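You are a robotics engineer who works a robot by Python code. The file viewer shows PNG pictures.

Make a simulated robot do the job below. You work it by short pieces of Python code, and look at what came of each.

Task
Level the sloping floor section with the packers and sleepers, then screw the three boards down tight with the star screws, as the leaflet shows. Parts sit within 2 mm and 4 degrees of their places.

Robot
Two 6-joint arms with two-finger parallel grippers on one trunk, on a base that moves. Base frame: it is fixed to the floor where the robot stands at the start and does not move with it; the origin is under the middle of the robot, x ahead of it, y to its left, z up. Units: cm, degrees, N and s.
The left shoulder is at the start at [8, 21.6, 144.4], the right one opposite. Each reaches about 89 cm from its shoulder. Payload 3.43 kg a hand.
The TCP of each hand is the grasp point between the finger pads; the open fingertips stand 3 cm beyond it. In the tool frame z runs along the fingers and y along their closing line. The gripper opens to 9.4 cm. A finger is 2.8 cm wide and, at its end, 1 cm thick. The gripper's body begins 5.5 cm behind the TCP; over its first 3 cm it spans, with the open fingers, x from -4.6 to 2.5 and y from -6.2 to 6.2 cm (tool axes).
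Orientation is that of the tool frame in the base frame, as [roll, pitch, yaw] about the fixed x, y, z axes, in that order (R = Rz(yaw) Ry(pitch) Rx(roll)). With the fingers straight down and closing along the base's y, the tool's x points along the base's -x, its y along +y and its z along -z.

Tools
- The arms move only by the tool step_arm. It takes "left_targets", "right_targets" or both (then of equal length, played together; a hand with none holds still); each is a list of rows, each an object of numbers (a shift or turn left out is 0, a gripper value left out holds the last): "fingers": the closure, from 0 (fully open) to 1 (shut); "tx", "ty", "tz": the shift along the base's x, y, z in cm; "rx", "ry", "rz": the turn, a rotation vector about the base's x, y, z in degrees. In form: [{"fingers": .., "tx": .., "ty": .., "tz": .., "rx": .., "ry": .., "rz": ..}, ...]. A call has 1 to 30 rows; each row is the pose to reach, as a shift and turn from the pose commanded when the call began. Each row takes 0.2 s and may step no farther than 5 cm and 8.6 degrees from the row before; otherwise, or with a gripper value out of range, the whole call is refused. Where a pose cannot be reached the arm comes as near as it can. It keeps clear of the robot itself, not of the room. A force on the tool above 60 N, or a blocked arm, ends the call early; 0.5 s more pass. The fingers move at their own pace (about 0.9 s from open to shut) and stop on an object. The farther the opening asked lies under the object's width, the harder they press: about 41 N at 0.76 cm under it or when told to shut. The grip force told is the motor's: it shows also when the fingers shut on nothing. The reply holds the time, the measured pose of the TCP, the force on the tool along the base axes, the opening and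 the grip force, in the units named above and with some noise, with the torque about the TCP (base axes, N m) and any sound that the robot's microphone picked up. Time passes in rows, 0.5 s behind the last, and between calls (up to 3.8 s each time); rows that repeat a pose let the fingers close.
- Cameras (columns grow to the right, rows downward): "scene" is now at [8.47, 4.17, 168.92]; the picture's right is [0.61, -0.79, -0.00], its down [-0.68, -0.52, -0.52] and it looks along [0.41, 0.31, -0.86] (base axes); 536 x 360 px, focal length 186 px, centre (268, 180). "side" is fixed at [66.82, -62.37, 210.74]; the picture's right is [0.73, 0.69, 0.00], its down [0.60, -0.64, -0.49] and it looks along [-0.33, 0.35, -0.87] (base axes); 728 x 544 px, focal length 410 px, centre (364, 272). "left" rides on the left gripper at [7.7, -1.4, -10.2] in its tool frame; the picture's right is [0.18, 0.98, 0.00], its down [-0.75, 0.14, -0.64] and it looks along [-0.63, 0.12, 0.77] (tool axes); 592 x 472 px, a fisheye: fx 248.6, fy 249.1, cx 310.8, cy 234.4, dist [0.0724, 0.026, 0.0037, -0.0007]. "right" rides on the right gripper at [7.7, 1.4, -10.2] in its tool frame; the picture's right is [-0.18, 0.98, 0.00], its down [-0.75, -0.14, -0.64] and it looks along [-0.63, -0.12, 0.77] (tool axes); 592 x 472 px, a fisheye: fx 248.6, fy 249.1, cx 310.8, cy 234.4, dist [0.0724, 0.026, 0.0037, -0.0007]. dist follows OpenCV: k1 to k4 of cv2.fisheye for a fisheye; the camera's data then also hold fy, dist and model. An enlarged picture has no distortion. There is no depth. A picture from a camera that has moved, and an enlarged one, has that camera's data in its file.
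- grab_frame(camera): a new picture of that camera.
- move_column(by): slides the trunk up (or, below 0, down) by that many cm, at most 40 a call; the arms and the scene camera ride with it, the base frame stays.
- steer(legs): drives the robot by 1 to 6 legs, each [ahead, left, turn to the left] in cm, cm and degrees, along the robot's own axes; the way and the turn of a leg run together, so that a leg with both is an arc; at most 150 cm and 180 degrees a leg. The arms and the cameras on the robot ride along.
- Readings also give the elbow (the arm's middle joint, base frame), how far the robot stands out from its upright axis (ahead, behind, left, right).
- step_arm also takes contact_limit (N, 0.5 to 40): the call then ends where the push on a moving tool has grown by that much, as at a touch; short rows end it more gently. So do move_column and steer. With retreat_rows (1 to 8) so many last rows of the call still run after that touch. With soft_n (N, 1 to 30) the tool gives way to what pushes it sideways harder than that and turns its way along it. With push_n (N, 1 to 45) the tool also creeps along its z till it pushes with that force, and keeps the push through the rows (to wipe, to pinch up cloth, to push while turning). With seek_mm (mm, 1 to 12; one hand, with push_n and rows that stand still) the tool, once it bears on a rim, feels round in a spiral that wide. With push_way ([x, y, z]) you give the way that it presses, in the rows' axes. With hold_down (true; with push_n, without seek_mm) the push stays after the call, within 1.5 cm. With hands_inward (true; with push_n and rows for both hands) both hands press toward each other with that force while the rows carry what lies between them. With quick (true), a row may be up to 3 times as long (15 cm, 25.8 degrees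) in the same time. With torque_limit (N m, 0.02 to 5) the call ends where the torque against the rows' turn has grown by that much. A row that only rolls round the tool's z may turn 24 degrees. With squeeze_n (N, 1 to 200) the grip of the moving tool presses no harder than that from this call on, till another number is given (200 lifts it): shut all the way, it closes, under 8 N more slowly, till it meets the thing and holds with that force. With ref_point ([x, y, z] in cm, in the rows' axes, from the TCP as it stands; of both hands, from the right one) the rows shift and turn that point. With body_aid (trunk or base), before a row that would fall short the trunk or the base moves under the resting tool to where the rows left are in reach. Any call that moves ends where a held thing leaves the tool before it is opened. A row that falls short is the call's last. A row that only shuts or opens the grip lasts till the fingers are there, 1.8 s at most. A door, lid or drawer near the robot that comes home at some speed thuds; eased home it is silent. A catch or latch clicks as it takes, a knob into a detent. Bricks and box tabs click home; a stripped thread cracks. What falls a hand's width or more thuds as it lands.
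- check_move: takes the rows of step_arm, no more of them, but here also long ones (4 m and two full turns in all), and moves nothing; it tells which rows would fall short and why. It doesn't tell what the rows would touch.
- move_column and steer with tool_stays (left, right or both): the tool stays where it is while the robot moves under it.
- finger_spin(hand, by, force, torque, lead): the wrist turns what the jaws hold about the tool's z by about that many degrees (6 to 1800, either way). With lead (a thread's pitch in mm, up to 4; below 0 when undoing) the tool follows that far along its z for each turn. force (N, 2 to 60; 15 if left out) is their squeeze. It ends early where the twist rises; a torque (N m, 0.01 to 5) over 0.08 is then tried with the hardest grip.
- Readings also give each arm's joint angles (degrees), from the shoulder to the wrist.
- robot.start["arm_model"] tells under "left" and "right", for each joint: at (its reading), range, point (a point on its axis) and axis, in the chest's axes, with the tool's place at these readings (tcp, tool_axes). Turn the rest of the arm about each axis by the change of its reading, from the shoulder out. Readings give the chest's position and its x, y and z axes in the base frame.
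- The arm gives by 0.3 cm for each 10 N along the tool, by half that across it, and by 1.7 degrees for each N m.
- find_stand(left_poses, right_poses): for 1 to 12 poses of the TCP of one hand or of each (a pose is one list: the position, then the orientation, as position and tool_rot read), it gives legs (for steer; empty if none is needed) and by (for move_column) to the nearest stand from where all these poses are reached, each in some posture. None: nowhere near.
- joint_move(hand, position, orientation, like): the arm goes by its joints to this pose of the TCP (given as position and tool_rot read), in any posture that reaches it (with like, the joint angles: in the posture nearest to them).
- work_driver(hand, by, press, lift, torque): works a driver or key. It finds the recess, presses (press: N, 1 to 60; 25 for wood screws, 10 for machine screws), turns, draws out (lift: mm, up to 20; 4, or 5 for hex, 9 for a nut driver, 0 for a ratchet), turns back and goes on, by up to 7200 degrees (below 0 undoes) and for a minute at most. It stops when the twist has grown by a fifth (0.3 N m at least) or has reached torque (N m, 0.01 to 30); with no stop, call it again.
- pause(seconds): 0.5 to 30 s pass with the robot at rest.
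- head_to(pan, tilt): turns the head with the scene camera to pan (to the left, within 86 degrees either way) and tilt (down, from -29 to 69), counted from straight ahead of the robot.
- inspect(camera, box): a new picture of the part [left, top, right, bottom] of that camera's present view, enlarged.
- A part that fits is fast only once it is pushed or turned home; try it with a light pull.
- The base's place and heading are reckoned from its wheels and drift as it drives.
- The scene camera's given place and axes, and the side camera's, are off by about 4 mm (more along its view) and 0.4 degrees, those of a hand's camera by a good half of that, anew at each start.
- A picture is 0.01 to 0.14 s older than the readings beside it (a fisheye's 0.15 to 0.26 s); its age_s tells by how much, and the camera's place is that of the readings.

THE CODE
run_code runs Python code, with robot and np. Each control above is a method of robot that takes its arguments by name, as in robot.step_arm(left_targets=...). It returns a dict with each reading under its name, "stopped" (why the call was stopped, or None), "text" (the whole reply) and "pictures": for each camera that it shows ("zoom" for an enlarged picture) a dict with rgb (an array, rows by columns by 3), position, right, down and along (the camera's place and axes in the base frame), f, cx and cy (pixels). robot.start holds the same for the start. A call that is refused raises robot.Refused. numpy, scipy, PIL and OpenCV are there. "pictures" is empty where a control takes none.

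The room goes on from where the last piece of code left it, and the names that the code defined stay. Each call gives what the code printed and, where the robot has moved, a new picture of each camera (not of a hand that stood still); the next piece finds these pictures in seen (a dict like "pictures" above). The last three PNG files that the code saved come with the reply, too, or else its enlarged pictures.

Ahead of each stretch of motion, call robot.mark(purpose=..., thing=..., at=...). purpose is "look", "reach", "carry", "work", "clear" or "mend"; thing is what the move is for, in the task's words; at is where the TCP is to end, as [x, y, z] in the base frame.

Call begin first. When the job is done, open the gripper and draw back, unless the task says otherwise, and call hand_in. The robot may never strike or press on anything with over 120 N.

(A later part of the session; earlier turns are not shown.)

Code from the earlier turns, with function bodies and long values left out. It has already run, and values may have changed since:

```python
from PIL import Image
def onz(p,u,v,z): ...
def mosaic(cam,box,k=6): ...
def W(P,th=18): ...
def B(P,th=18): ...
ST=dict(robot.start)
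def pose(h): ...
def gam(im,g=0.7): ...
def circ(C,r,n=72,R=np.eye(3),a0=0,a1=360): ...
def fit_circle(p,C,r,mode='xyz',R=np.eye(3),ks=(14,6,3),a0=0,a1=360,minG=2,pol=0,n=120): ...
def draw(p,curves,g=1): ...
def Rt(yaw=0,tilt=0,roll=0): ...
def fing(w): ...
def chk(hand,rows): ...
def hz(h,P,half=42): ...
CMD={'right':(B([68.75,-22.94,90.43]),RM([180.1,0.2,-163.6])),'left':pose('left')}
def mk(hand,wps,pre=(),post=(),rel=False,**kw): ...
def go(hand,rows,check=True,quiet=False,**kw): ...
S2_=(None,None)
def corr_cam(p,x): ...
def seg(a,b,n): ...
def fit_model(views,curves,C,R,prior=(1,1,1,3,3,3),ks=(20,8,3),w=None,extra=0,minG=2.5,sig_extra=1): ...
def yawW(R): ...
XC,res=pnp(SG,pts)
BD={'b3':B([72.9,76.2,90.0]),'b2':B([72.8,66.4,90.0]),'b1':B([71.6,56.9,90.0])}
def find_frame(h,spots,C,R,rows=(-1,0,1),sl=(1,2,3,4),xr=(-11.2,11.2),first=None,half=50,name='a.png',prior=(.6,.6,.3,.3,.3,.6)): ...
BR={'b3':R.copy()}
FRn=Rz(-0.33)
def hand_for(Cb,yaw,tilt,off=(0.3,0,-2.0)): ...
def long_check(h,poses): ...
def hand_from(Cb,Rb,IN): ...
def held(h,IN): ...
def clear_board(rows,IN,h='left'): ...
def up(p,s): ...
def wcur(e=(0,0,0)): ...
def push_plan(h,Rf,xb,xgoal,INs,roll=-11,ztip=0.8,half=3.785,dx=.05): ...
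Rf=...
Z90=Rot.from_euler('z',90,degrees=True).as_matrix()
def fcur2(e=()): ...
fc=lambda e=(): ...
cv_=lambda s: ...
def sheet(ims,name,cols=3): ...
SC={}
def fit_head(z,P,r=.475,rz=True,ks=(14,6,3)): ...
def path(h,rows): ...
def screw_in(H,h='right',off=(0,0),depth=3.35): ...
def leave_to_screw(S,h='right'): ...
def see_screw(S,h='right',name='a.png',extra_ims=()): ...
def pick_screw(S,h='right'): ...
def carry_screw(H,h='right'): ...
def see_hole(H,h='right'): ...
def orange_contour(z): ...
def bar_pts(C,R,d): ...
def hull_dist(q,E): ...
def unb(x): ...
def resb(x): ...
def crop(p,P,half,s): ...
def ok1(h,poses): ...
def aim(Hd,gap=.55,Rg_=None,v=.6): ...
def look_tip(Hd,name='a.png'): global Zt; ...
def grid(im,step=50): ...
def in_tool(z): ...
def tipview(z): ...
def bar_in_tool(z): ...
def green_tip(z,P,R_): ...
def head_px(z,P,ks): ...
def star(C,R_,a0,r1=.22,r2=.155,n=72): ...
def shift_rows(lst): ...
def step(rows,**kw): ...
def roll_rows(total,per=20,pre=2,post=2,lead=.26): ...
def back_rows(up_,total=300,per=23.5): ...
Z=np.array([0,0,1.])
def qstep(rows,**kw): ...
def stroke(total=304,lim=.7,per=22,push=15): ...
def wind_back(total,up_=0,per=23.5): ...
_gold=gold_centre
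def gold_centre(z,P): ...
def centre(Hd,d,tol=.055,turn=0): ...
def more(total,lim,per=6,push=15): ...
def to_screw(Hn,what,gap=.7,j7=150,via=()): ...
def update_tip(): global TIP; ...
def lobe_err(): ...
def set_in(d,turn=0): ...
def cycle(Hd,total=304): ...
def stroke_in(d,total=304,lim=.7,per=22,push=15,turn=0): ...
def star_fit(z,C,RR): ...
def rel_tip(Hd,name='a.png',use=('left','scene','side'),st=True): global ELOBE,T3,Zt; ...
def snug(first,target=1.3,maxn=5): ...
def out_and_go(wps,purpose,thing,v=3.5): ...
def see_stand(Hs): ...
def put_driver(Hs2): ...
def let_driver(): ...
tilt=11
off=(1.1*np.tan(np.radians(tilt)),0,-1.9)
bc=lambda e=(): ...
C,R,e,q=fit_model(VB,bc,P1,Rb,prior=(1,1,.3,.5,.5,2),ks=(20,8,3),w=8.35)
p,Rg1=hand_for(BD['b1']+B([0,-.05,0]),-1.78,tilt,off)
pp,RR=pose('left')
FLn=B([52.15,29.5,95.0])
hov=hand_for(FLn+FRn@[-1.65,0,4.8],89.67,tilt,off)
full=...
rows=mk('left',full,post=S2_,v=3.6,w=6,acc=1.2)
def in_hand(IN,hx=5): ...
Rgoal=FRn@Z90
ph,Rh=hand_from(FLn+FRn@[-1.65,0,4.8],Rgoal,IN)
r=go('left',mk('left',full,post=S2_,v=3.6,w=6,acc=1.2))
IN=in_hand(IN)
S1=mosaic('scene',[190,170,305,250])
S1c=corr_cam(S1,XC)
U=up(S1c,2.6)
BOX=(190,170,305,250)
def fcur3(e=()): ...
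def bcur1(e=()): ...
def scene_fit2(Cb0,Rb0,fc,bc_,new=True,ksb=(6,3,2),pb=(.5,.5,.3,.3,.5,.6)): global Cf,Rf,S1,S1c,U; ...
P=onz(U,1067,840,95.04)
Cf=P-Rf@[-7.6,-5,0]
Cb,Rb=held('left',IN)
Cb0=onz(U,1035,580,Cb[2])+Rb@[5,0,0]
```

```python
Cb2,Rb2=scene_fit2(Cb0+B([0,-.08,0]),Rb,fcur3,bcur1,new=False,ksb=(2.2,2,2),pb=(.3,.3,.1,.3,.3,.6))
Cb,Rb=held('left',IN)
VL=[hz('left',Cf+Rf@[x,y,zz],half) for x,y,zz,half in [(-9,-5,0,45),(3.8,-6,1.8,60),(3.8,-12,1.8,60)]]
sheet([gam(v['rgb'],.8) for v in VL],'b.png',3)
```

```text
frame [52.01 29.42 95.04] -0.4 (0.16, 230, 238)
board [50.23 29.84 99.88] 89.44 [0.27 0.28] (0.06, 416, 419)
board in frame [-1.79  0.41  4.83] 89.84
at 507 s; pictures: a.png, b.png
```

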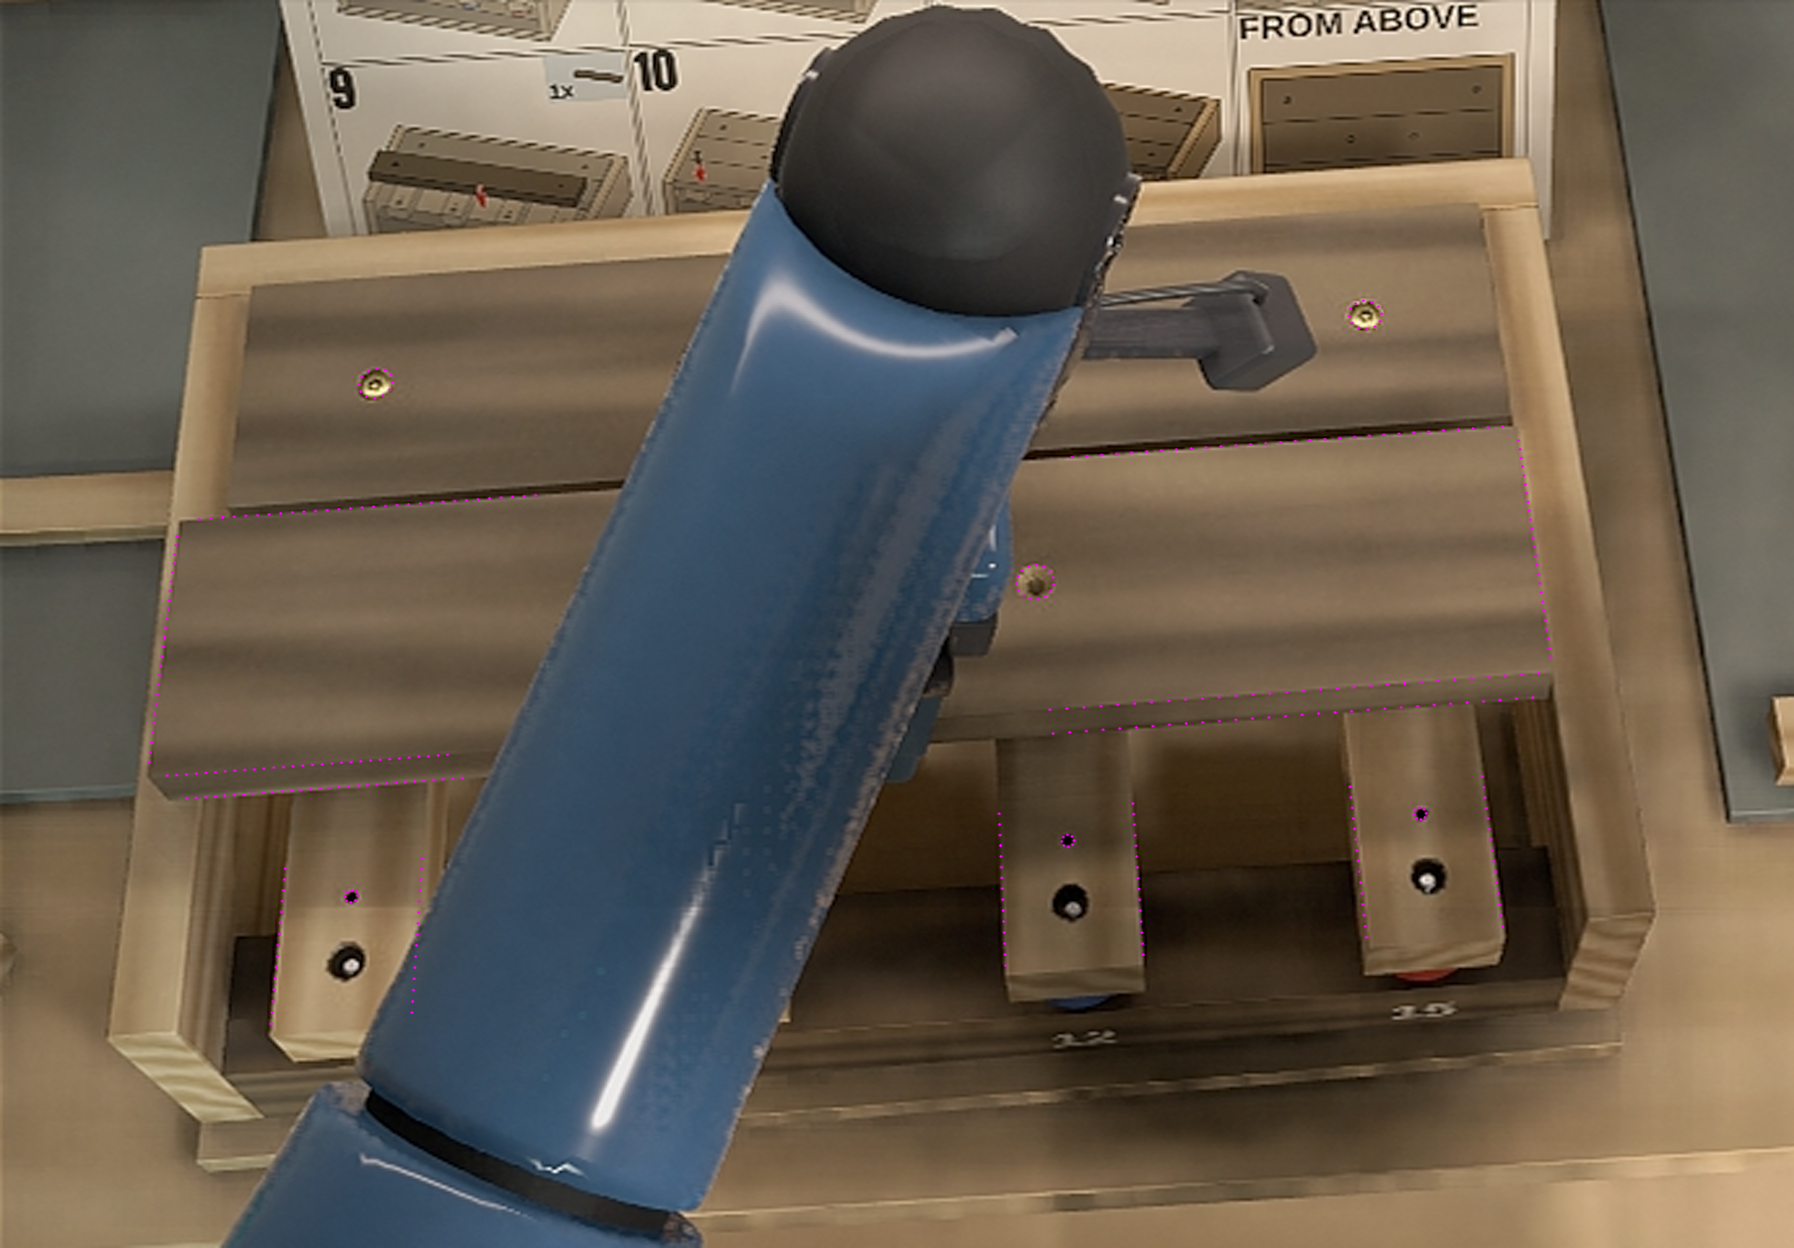

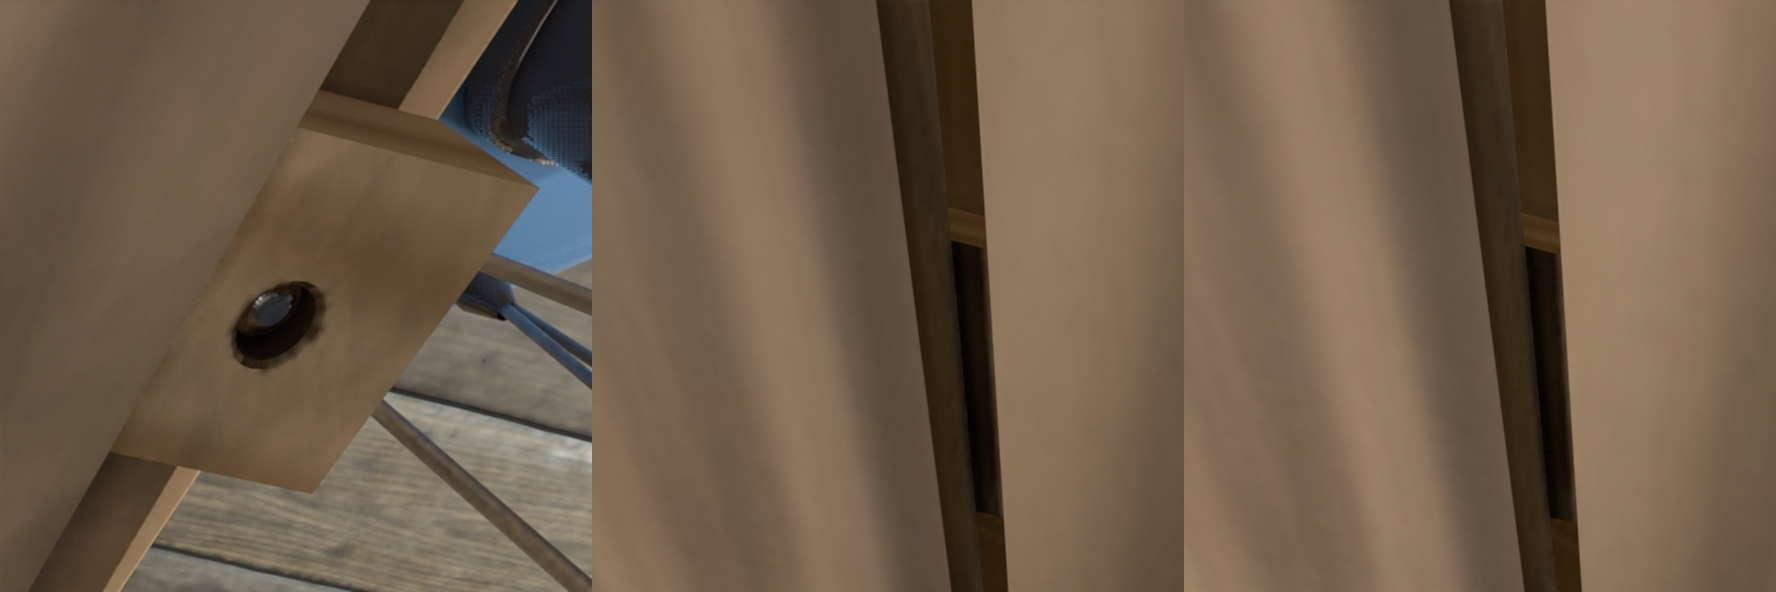

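```python
pp,RR=pose('left'); INs=(RR.T@(Cb2-pp),RR.T@Rb2); Rgoal=Rf@Z90
p1,R1=hand_from(Cf+Rf@[-1.7,-0.03,3.3],Rgoal,INs); print(W(p1-pp))
r=go('left',mk('left',[(p1,R1)],rel=True,v=1.0,post=S2_),contact_limit=5)
Cb2,Rb2=scene_fit2(Cf+Rf@[-1.7,-0.03,3.3],Rgoal,fcur3,bcur1,ksb=(3,2,2),pb=(.3,.3,.15,.3,.3,.6))
```

```text
[ 0.09 -0.44 -1.53]
left t 508.2 W [50.37 28.77 99.27] rot [-179.9, 11.3, -72.0] F [-0.5, 0.3, -2.0] T [0.0, -0.02, 0.01] w 7.48 gf 40.8 stop None
   err [-0.18  0.   -0.03] [-0.1   0.16 -0.08]
frame [52.   29.43 95.05] -0.4 (0.17, 245, 254)
board [50.17 29.34 98.37] 89.86 [ 0.14 -0.04] (0.09, 415, 423)
board in frame [-1.84 -0.09  3.32] 90.26
at 508 s; pictures: scene, left, side, a.png
```

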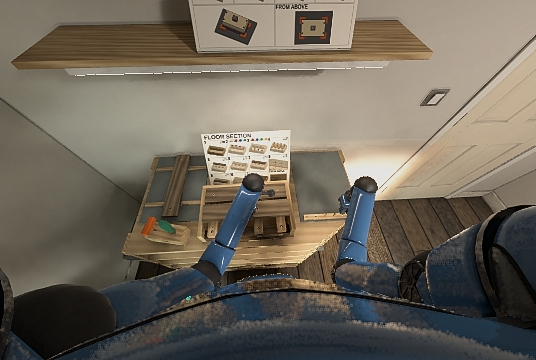

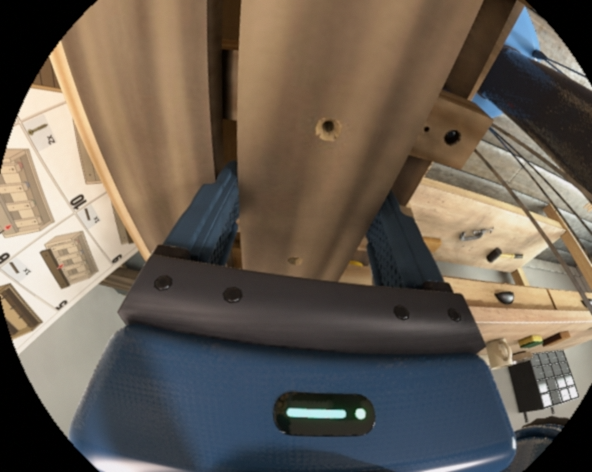

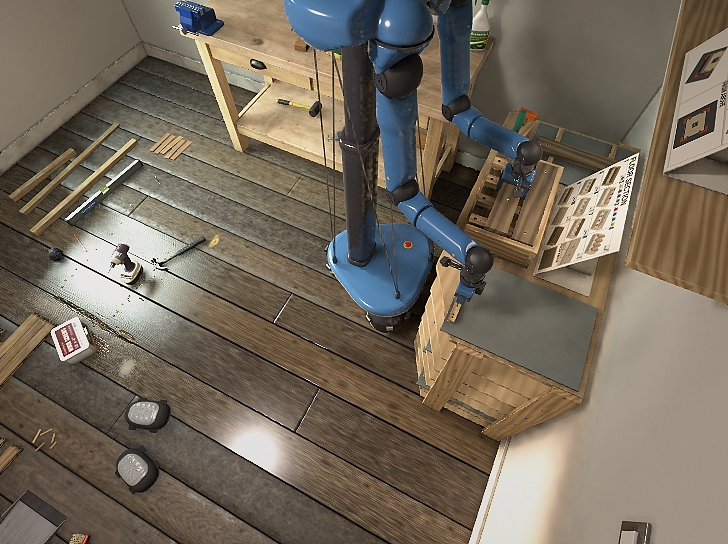

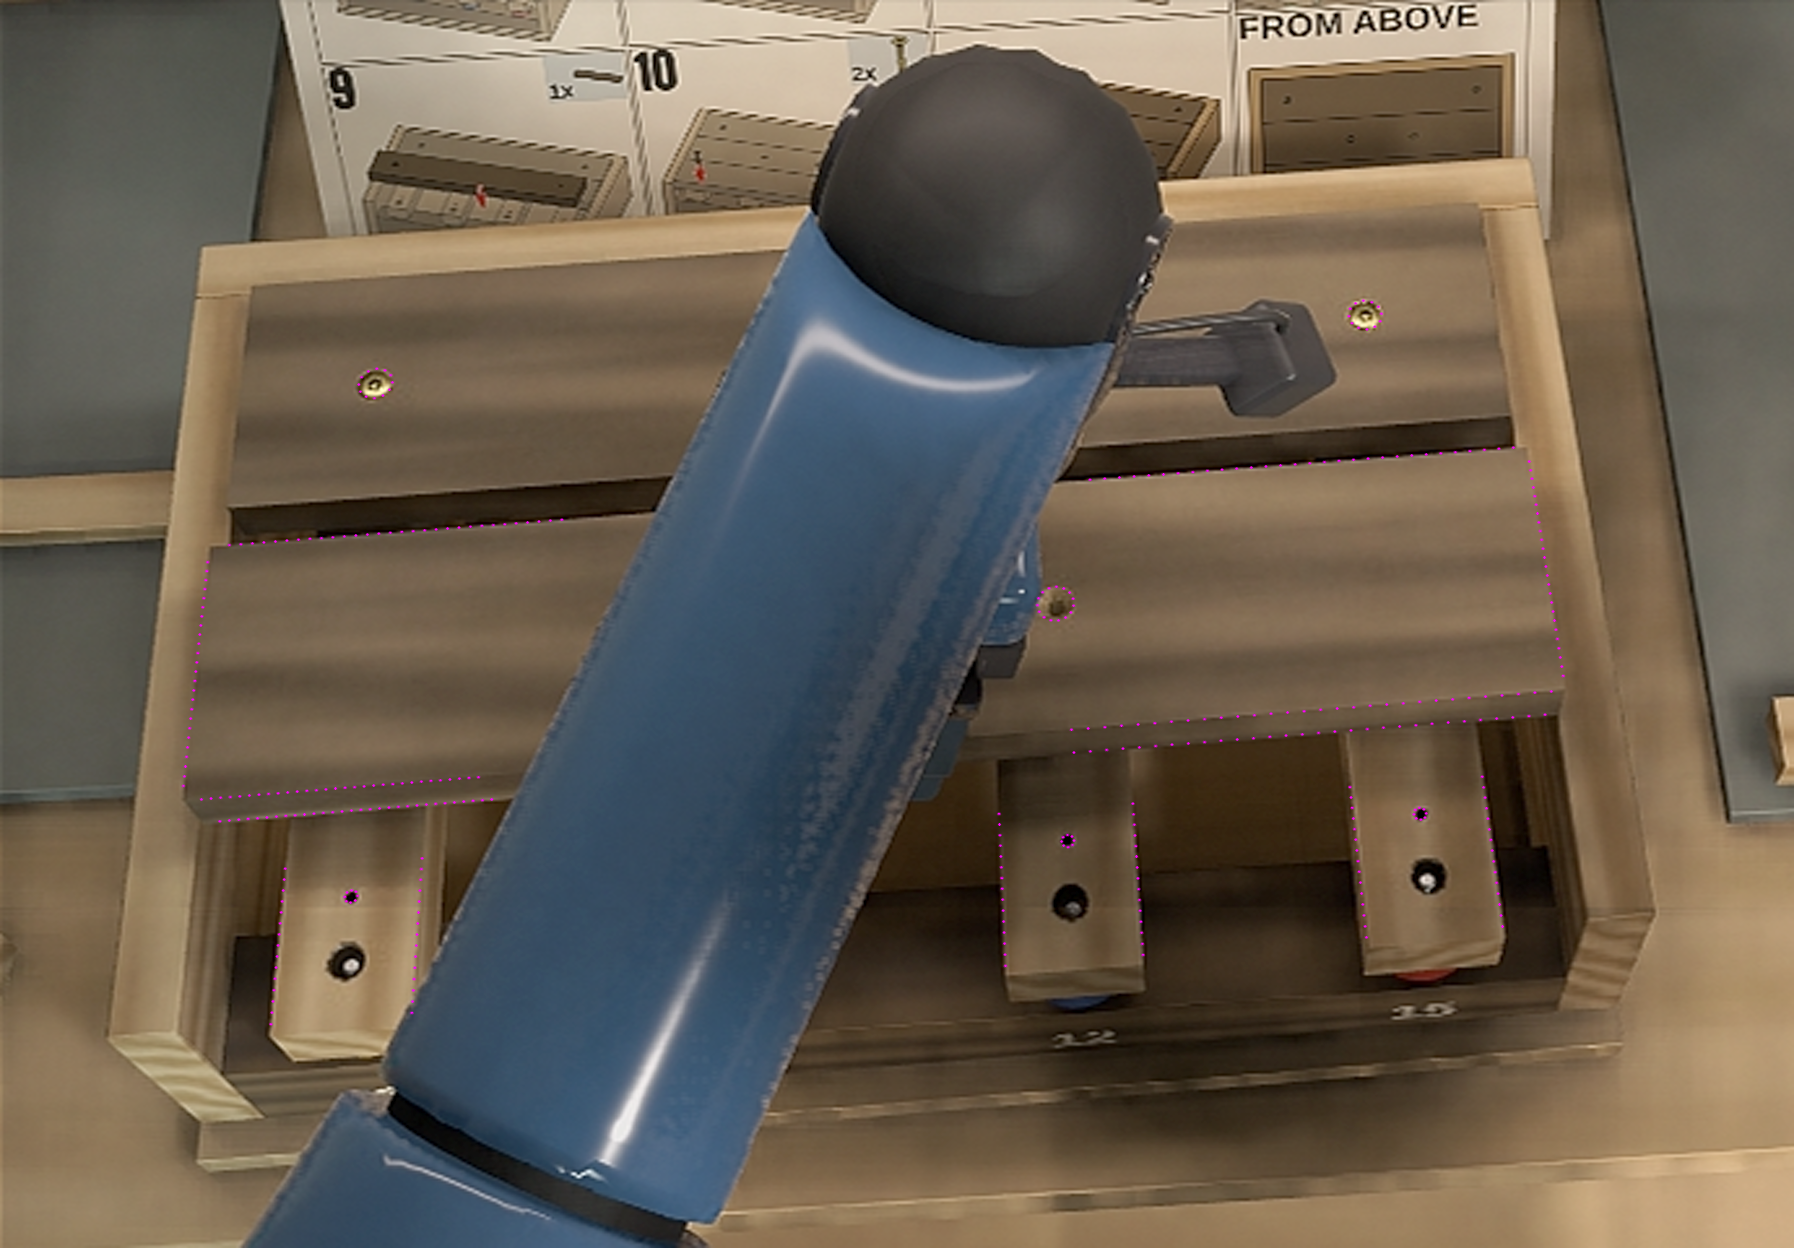

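```python
pp,RR=pose('left'); INs=(RR.T@(Cb2-pp),RR.T@Rb2); Rgoal=Rf@Z90
p1,R1=hand_from(Cf+Rf@[-1.8,-0.01,1.8-0.25],Rgoal,INs); print(W(p1-pp))
r=go('left',mk('left',[(np.r_[p1[:2],pp[2]-.15],R1,.1),(p1,R1)],rel=True,v=.35,w=3,post=S2_),contact_limit=4)
Cb2,Rb2=scene_fit2(Cf+Rf@[-1.8,0,max(1.8,3.32+pose('left')[0][2]-pp[2])],Rgoal,fcur3,bcur1,ksb=(3,2,2),pb=(.3,.3,.15,.3,.3,.6))
```

```text
[ 0.03  0.08 -1.77]
left t 510.1 W [50.34 29.02 97.92] rot [-179.8, 11.2, -72.4] F [0.6, -1.3, -2.2] T [-0.01, -0.05, 0.01] w 7.48 gf 41.2 stop stopped in row 6 (left hand): the force on the tool changed by as much as was asked; the commanded pose now lies on the row's line, as far along as the tool got
   err [0. 0. 0.] [0. 0. 0.]
  | stopped in row 6 (left hand): the force on the tool changed by as much as was asked; the commanded pose now lies on the row's line, as far along as the tool got
frame [51.99 29.42 95.05] -0.4 (0.18, 250, 260)
board [50.22 29.38 96.99] 89.4 [ 0.15 -0.06] (0.11, 393, 400)
board in frame [-1.78 -0.05  1.94] 89.81
at 510 s; pictures: scene, left, side, a.png
```

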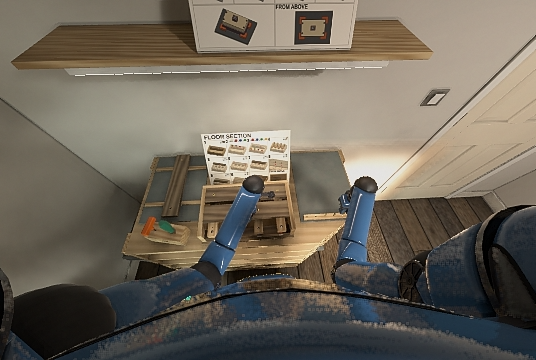

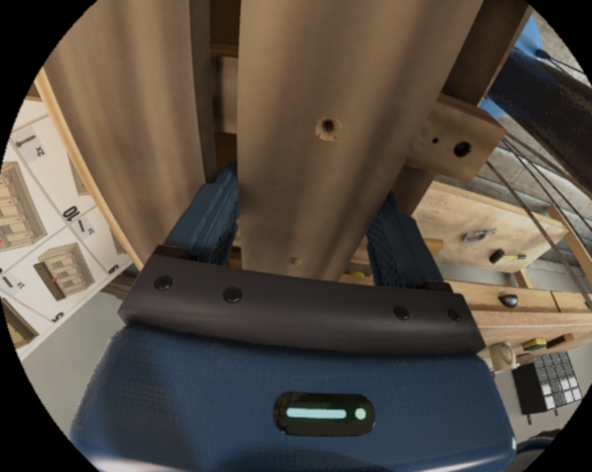

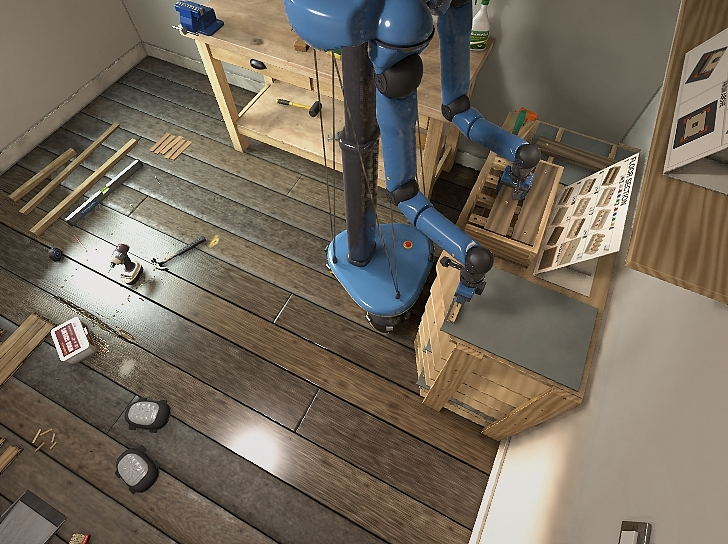

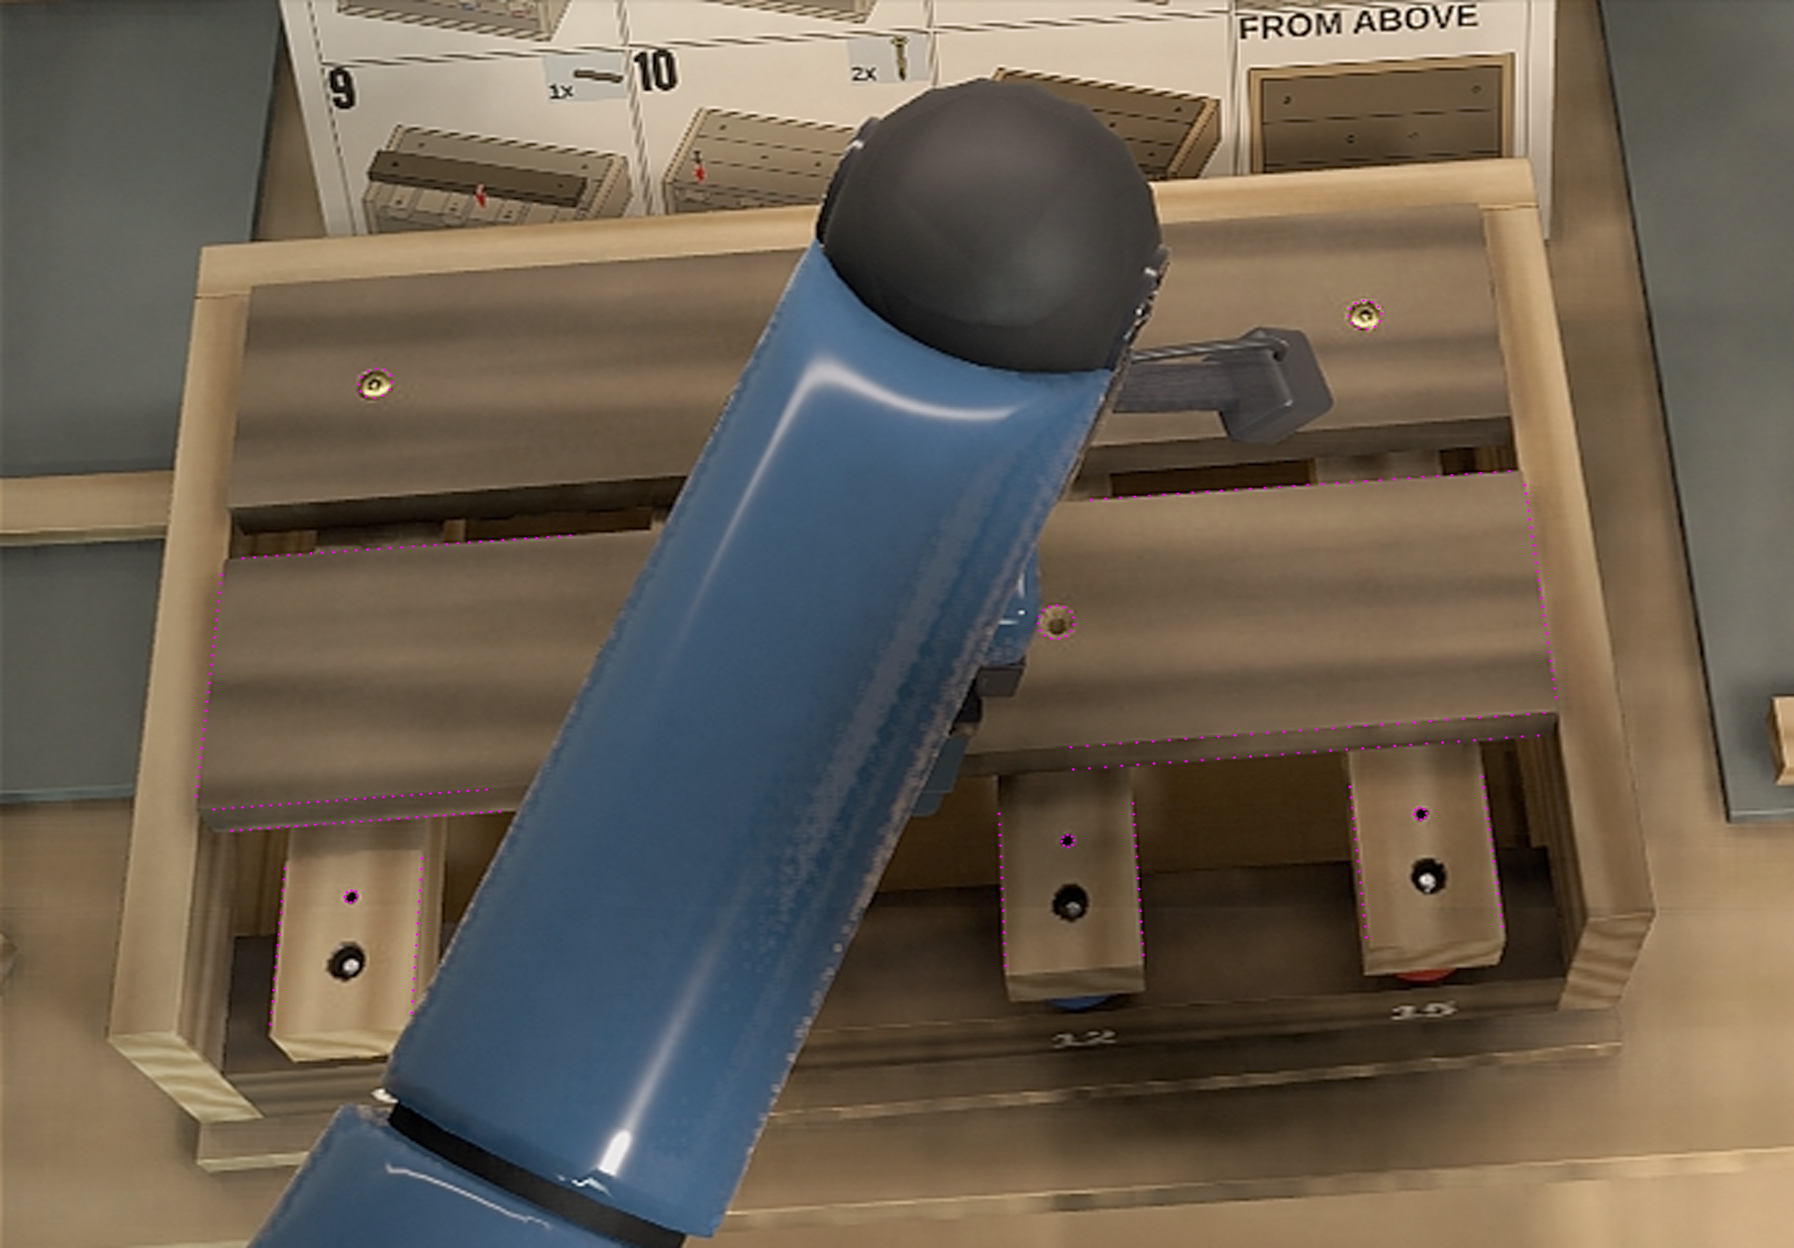

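```python
pp,RR=pose('left'); INs=(RR.T@(Cb2-pp),RR.T@Rb2)
robot.mark(purpose='work',thing='middle board',at=(pp+Rf@[1.2,0,1.8]).tolist())
go('left',[dict(fingers=fing(8.05))],quiet=True)
rows,pe=push_plan('left',Rf,-1.72,0.15,INs,ztip=.7)
r=go('left',rows,contact_limit=7)
def bcur1l(e=()):
    L=19; w=3.785; spans=((12,18.6),(-18.6,-5))
    return [(seg([a,w,0],[b,w,0],60),.4) for a,b in spans]+[(seg([a,w,-1.75],[b,w,-1.75],60),.3) for a,b in spans]+[(seg([s*L,-3.3,0],[s*L,3.5,0],50),1) for s in(-1,1)]+[(circ([-5,0,0],.515,30),1)]
Cb2,Rb2=scene_fit2(Cf+Rf@[0.05,-.03,1.8],Rf@Z90,fcur3,bcur1l,ksb=(4,2,2),pb=(.1,.3,.01,.01,.01,.6))
VL=[hz('left',Cf+Rf@[x,y,zz],half) for x,y,zz,half in [(0,-5,1.8,42),(3.8,-6,1.8,42),(-7,-5,0,45)]]
sheet([gam(v['rgb'],.8) for v in VL],'b.png',3)
```

```text
left t 513.9 W [51.84 29.25 99.55] rot [-169.3, 0.0, -72.3] F [-1.3, -0.1, 0.3] T [-0.03, 0.1, 0.0] w 8.1 gf 2.1 stop None
   err [-0.02 -0.12  0.08] [0.  0.3 0.1]
frame [52.03 29.42 95.05] -0.39 (0.22, 232, 240)
board [52.07 29.4  96.85] 89.71 [ 0.13 -0.06] (0.15, 306, 311)
board in frame [ 0.04 -0.02  1.79] 90.1
at 514 s; pictures: scene, left, side, a.png, b.png
```

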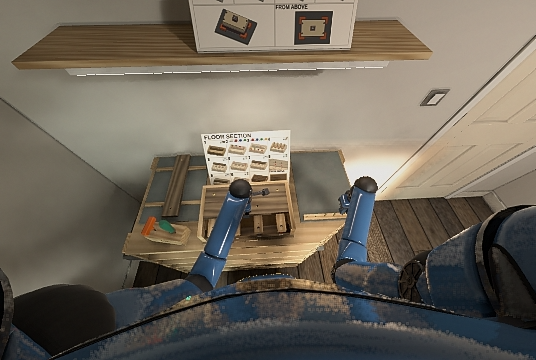

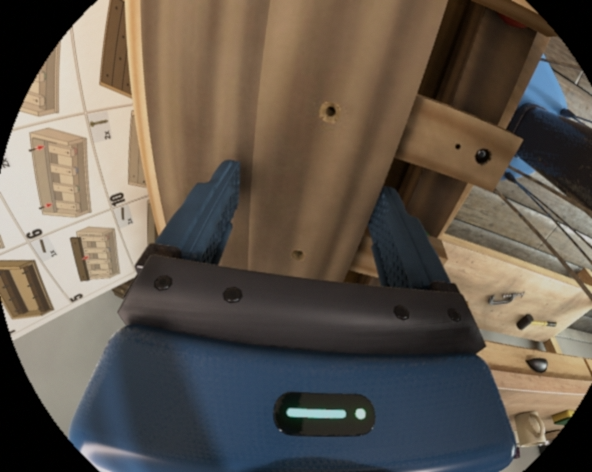

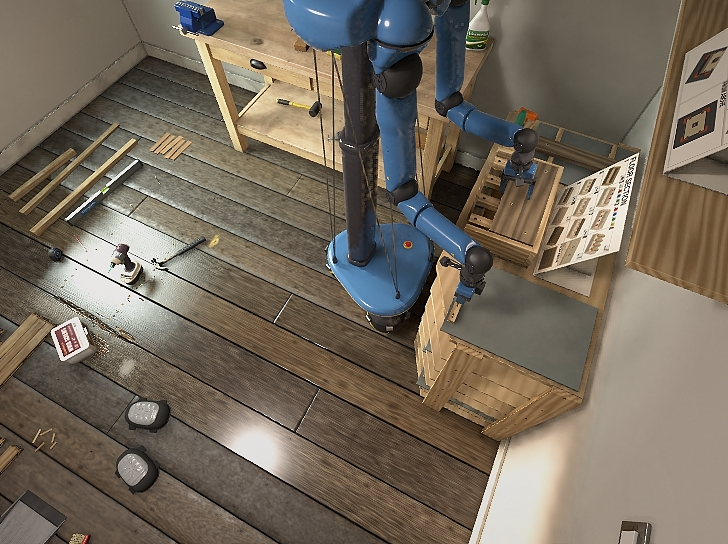

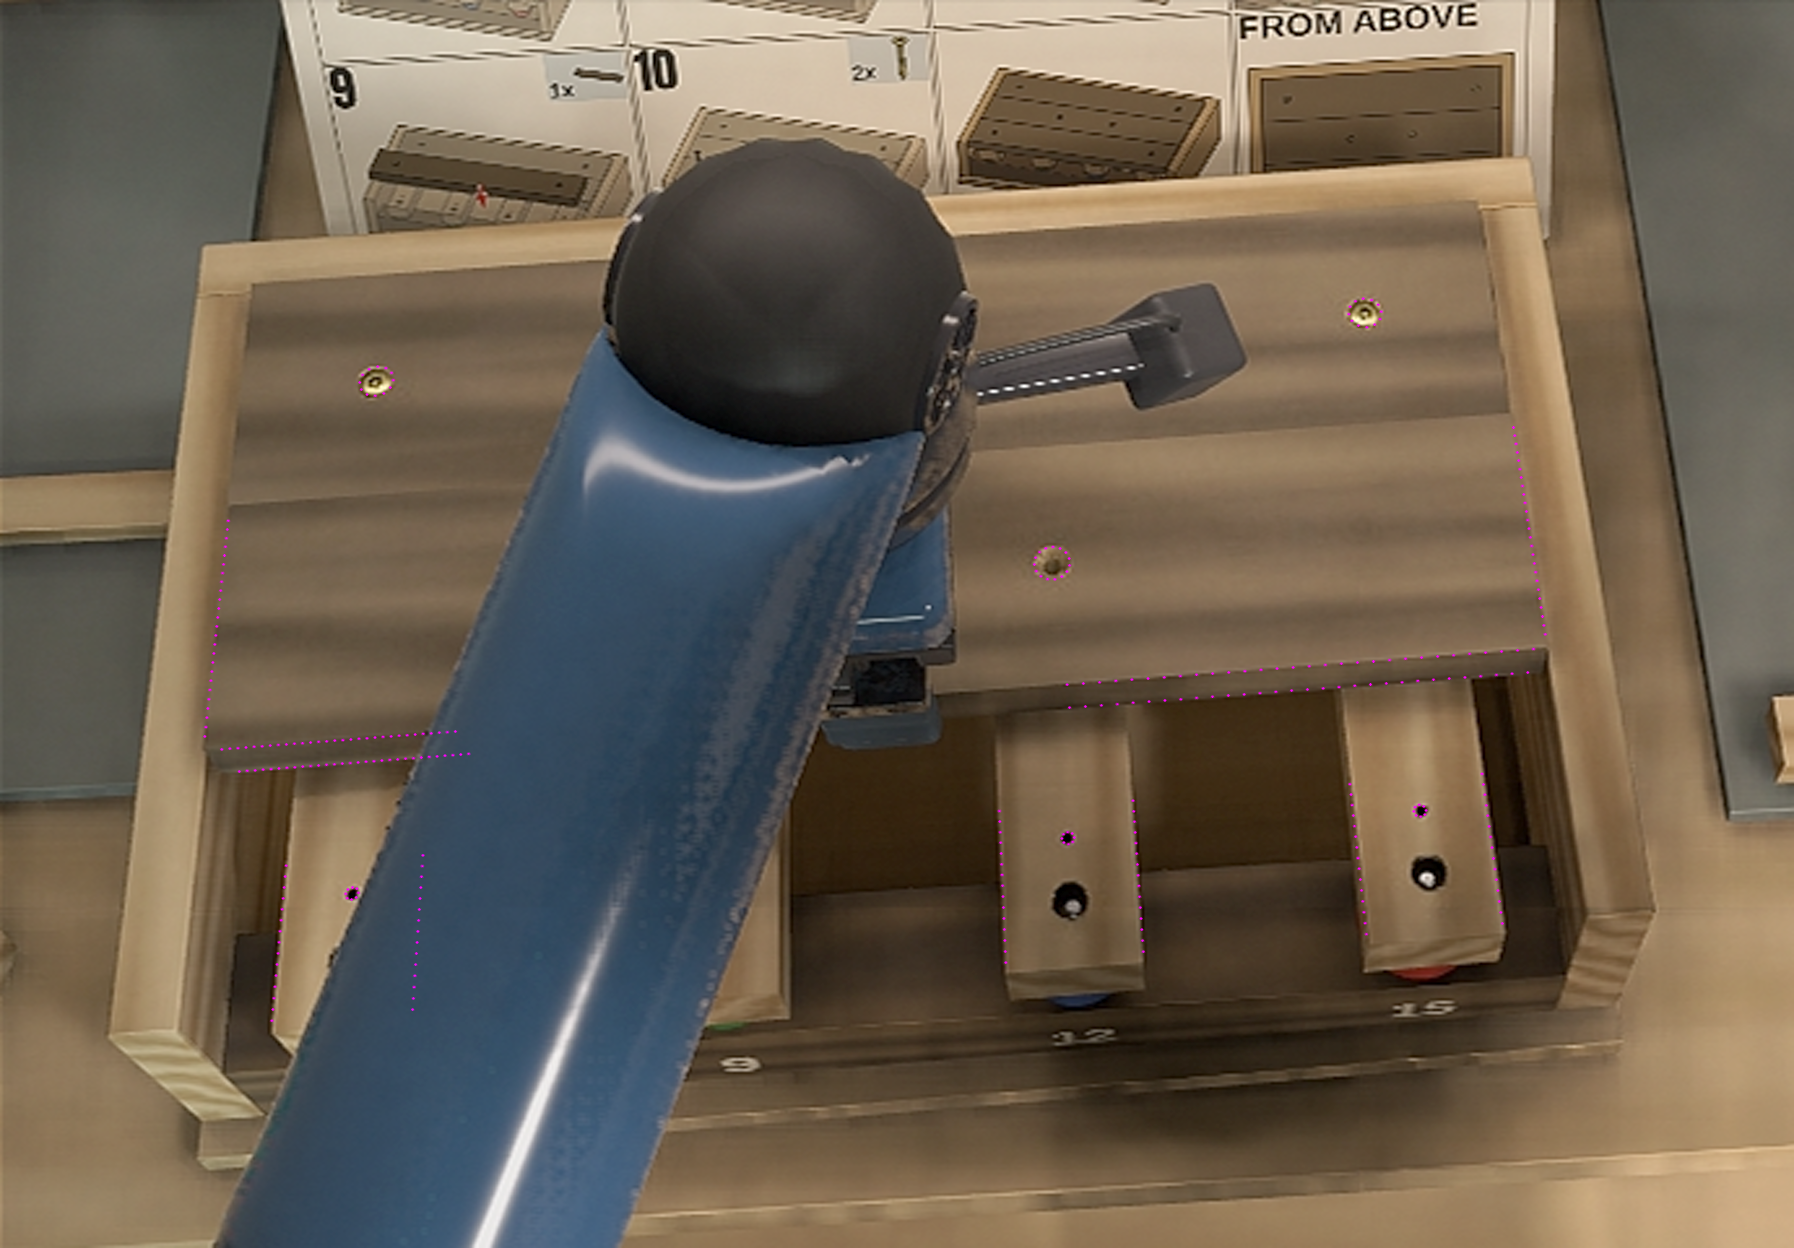

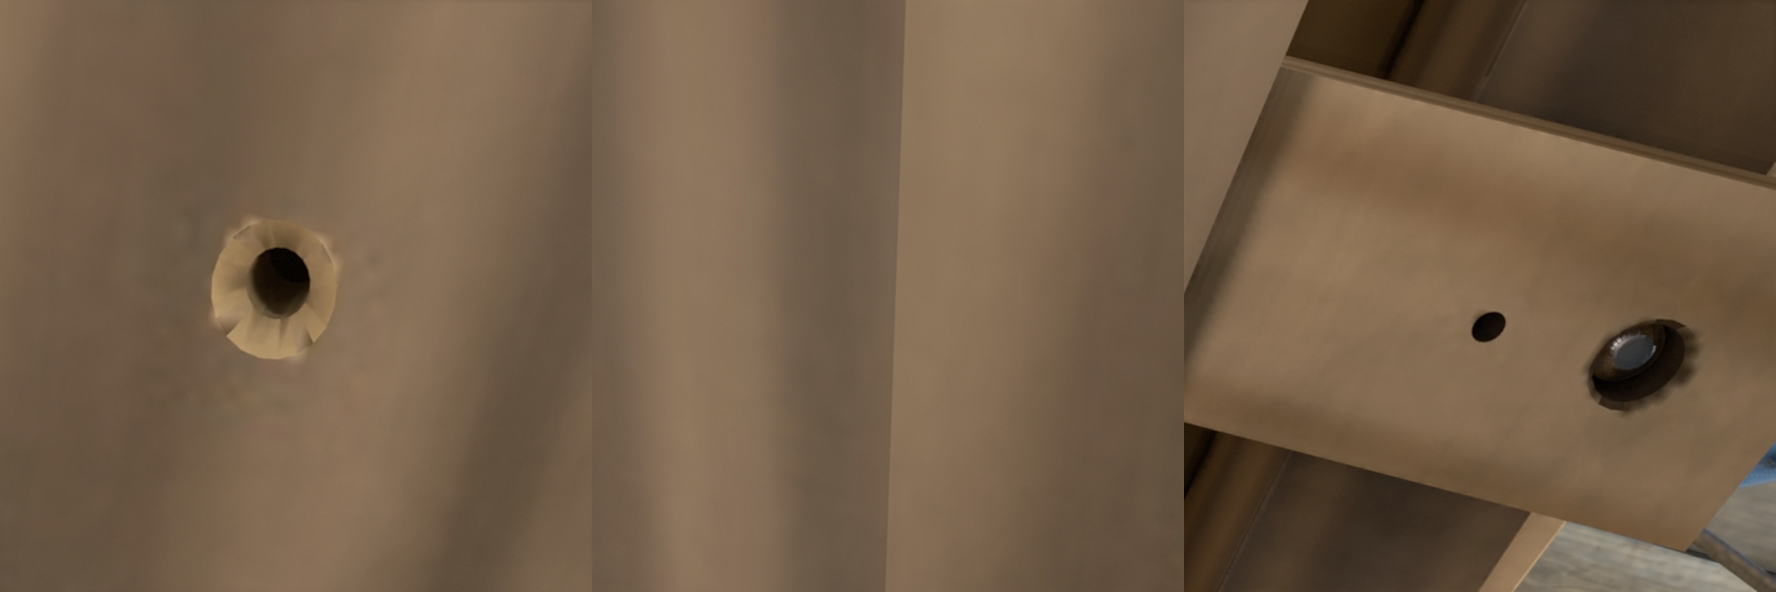

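```python
CMD['left']=pose('left'); pp,RR=CMD['left']
hovD=(B([46.0,70.0,103.6]),Rt(-12.25,2))
wps=[(pp+Rf@[-.45,0,0.15],RR,.3),(pp+Rf@[-.8,0.5,3.4],Rt(85,0,-6),2),(B([54,50,103.3]),Rt(45,4),8,4.6),(B([53.5,68,103.8]),Rt(5,4),5,4.6),(*hovD,0,4.6)]
rows=mk('left',wps,post=S2_,v=4,w=7,acc=1.2)
print('green',min(np.hypot(*(W(p)[:2]-[44.1,60.9])) for p,R in path('left',rows)))
robot.mark(purpose='reach',thing='T-handle star driver',at=B([46.0,70.0,97.4]).tolist())
r=go('left',rows)
def see_screw(S,h='right',name='a.png',extra_ims=()):
    z=hz(h,S+[0,0,-.6],42)
    C=_gold(z,_gold(z,S)); C,_,q=fit_circle(z,C,.475,mode='xy',ks=(6,3)); print('head',W(C),q)
    sheet([draw(z,[circ(C,.475,30),circ(np.r_[C[:2],C[2]-1.85],.35,16)])]+list(extra_ims),name)
    return C
for n,v_ in(('s3',-7.7),('s4',-12.15)):
    SC[n]=see_screw(B([47.9,v_,90.35]),name=n+'.png')
```

```text
green 9.283433158743634
left t 518.1 W [ 46.32  70.01 103.58] rot [-179.9, 2.1, -174.3] F [-0.4, -0.2, 0.5] T [-0.03, 0.02, 0.01] w 4.58 gf 0.1 stop None
   err [ 0.32  0.01 -0.02] [-0.12 -0.08 -0.05]
head [47.98 -7.68 90.35] (0.5, 76)
head [ 47.86 -12.19  90.35] (0.72, 85)
at 518 s; pictures: scene, left, side, s3.png, s4.png
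```

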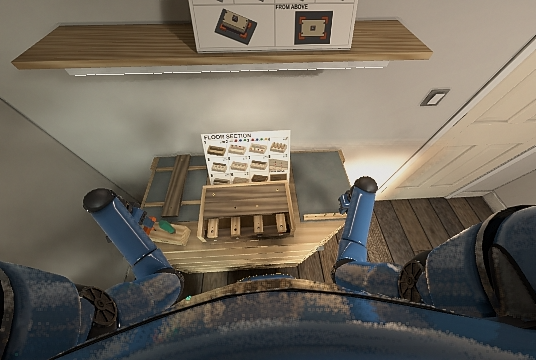

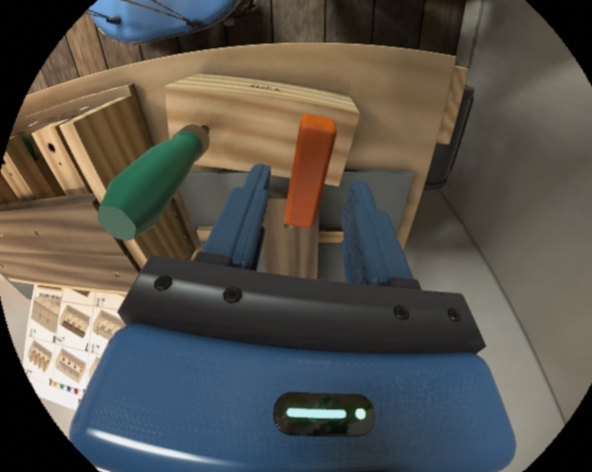

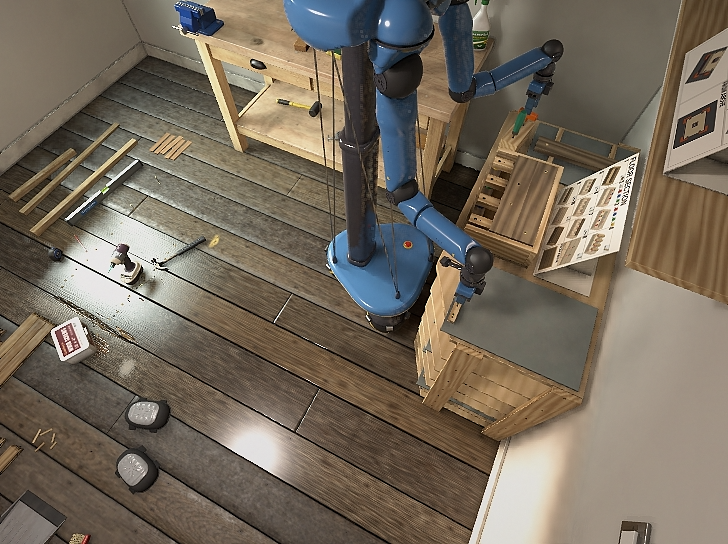

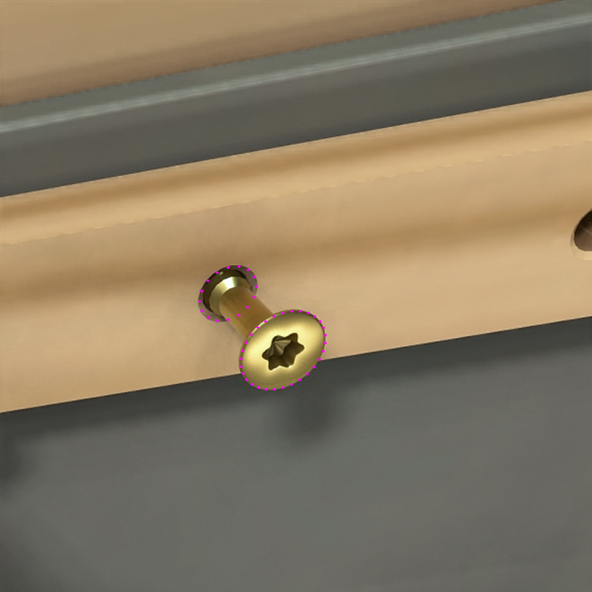

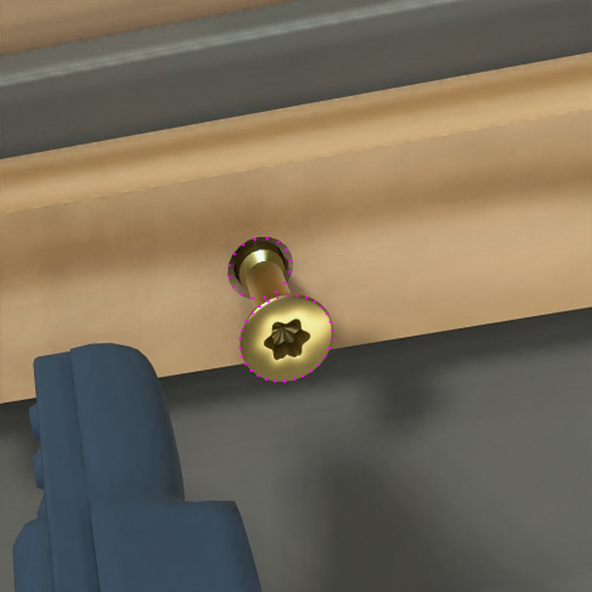

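```python
SC['s5']=see_screw(B([47.75,-16.63,90.35]))
```

```text
head [ 47.73 -16.67  90.35] (0.63, 83)
at 518 s; pictures: a.png
```

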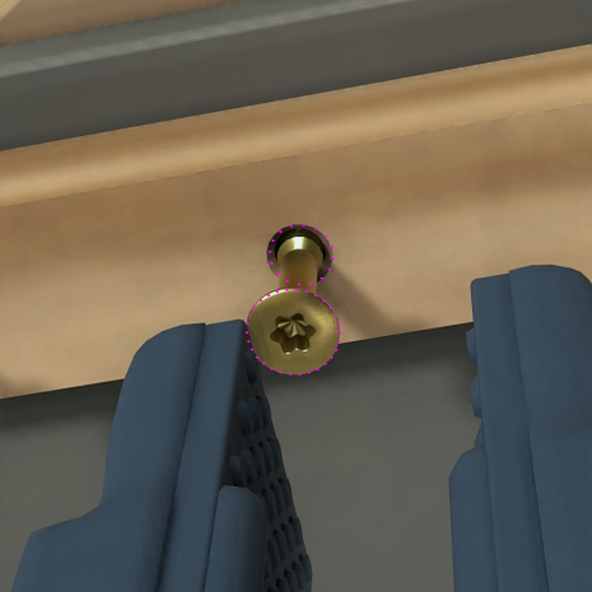

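```python
Rg=Rt(-1.6); CMD['right']=pose('right')
robot.mark(purpose='reach',thing='star screw',at=(SC['s5']+Z*1.8).tolist())
pick_screw(SC['s5'])
FRr=B([52.0,29.55,94.93])
def carry_screw(H,h='right'):
    robot.mark(purpose='carry',thing='star screw',at=(H+[0,0,3.0]).tolist())
    pp,RR=CMD[h]; w=W(pp); wh=W(H)
    wps=[(pp+[0,0,4],Rg,1.5),(B([w[0]+(wh[0]-w[0])*.3,min(w[1]+14,3),103.7]),Rg,4),(H+[0,0,6.2],Rg,0)]
    rows=mk(h,wps,post=S2_,v=4,acc=1.2)
    m=min((W(p)[2]-5.2-96.8) for p,R in path(h,rows) if W(p)[1]>6.5); print('tip clearance',round(m,2))
    assert m>.5
    return go(h,rows)
r=carry_screw(FRr+FRn@[0.05,5,1.8])
def level_right(y0,spots,sl):
    """the sleepers' front ends in the right camera"""
    return find_frame('right',spots,FRr,FRn,rows=(-1,),sl=sl,xr=(-11.2,-5.5),name='b.png',half=45)
CR,RR_,V=level_right(5,[(-7.6,5),(-7.6,-5),(-7.6,15)],(1,2,3))
HLm=see_hole(CR+RR_@[0.04,5,1.8]); print(RR_.T@(HLm-CR))
```

```text
right t 519.9 W [ 47.8  -16.7   92.02] rot [-179.9, -0.1, -163.3] F [0.3, 0.0, -0.7] T [0.01, -0.05, 0.05] w 1.78 gf 0.0 stop None
   err [ 0.07 -0.03 -0.13] [-0.1  0.1  0.3]
right t 521.3 W [ 47.77 -16.7   92.  ] rot [-180.0, -0.1, -163.8] F [0.1, -0.1, 0.7] T [-0.03, -0.03, 0.02] w 0.8 gf 25.6 stop None
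   err [ 0.04 -0.03 -0.15] [ 0.   0.1 -0.2]
tip clearance 0.93
right t 525.6 W [ 52.01  34.82 102.97] rot [179.8, 0.1, -163.4] F [-0.1, -0.4, -0.3] T [-0.01, 0.04, -0.01] w 0.8 gf 25.5 stop None
   err [-0.07  0.27  0.04] [ 0.2  -0.11  0.2 ]
frame [51.93 29.7  94.86] yaw -0.33 up [-0.07  0.07] (0.14, 553, 627)
hole [52.05 34.62 96.65] (0.32, 85) from tcp [ 0.04 -0.2  -6.32]
[0.09 4.92 1.8 ]
at 526 s; pictures: scene, right, side, b.png, a.png
```

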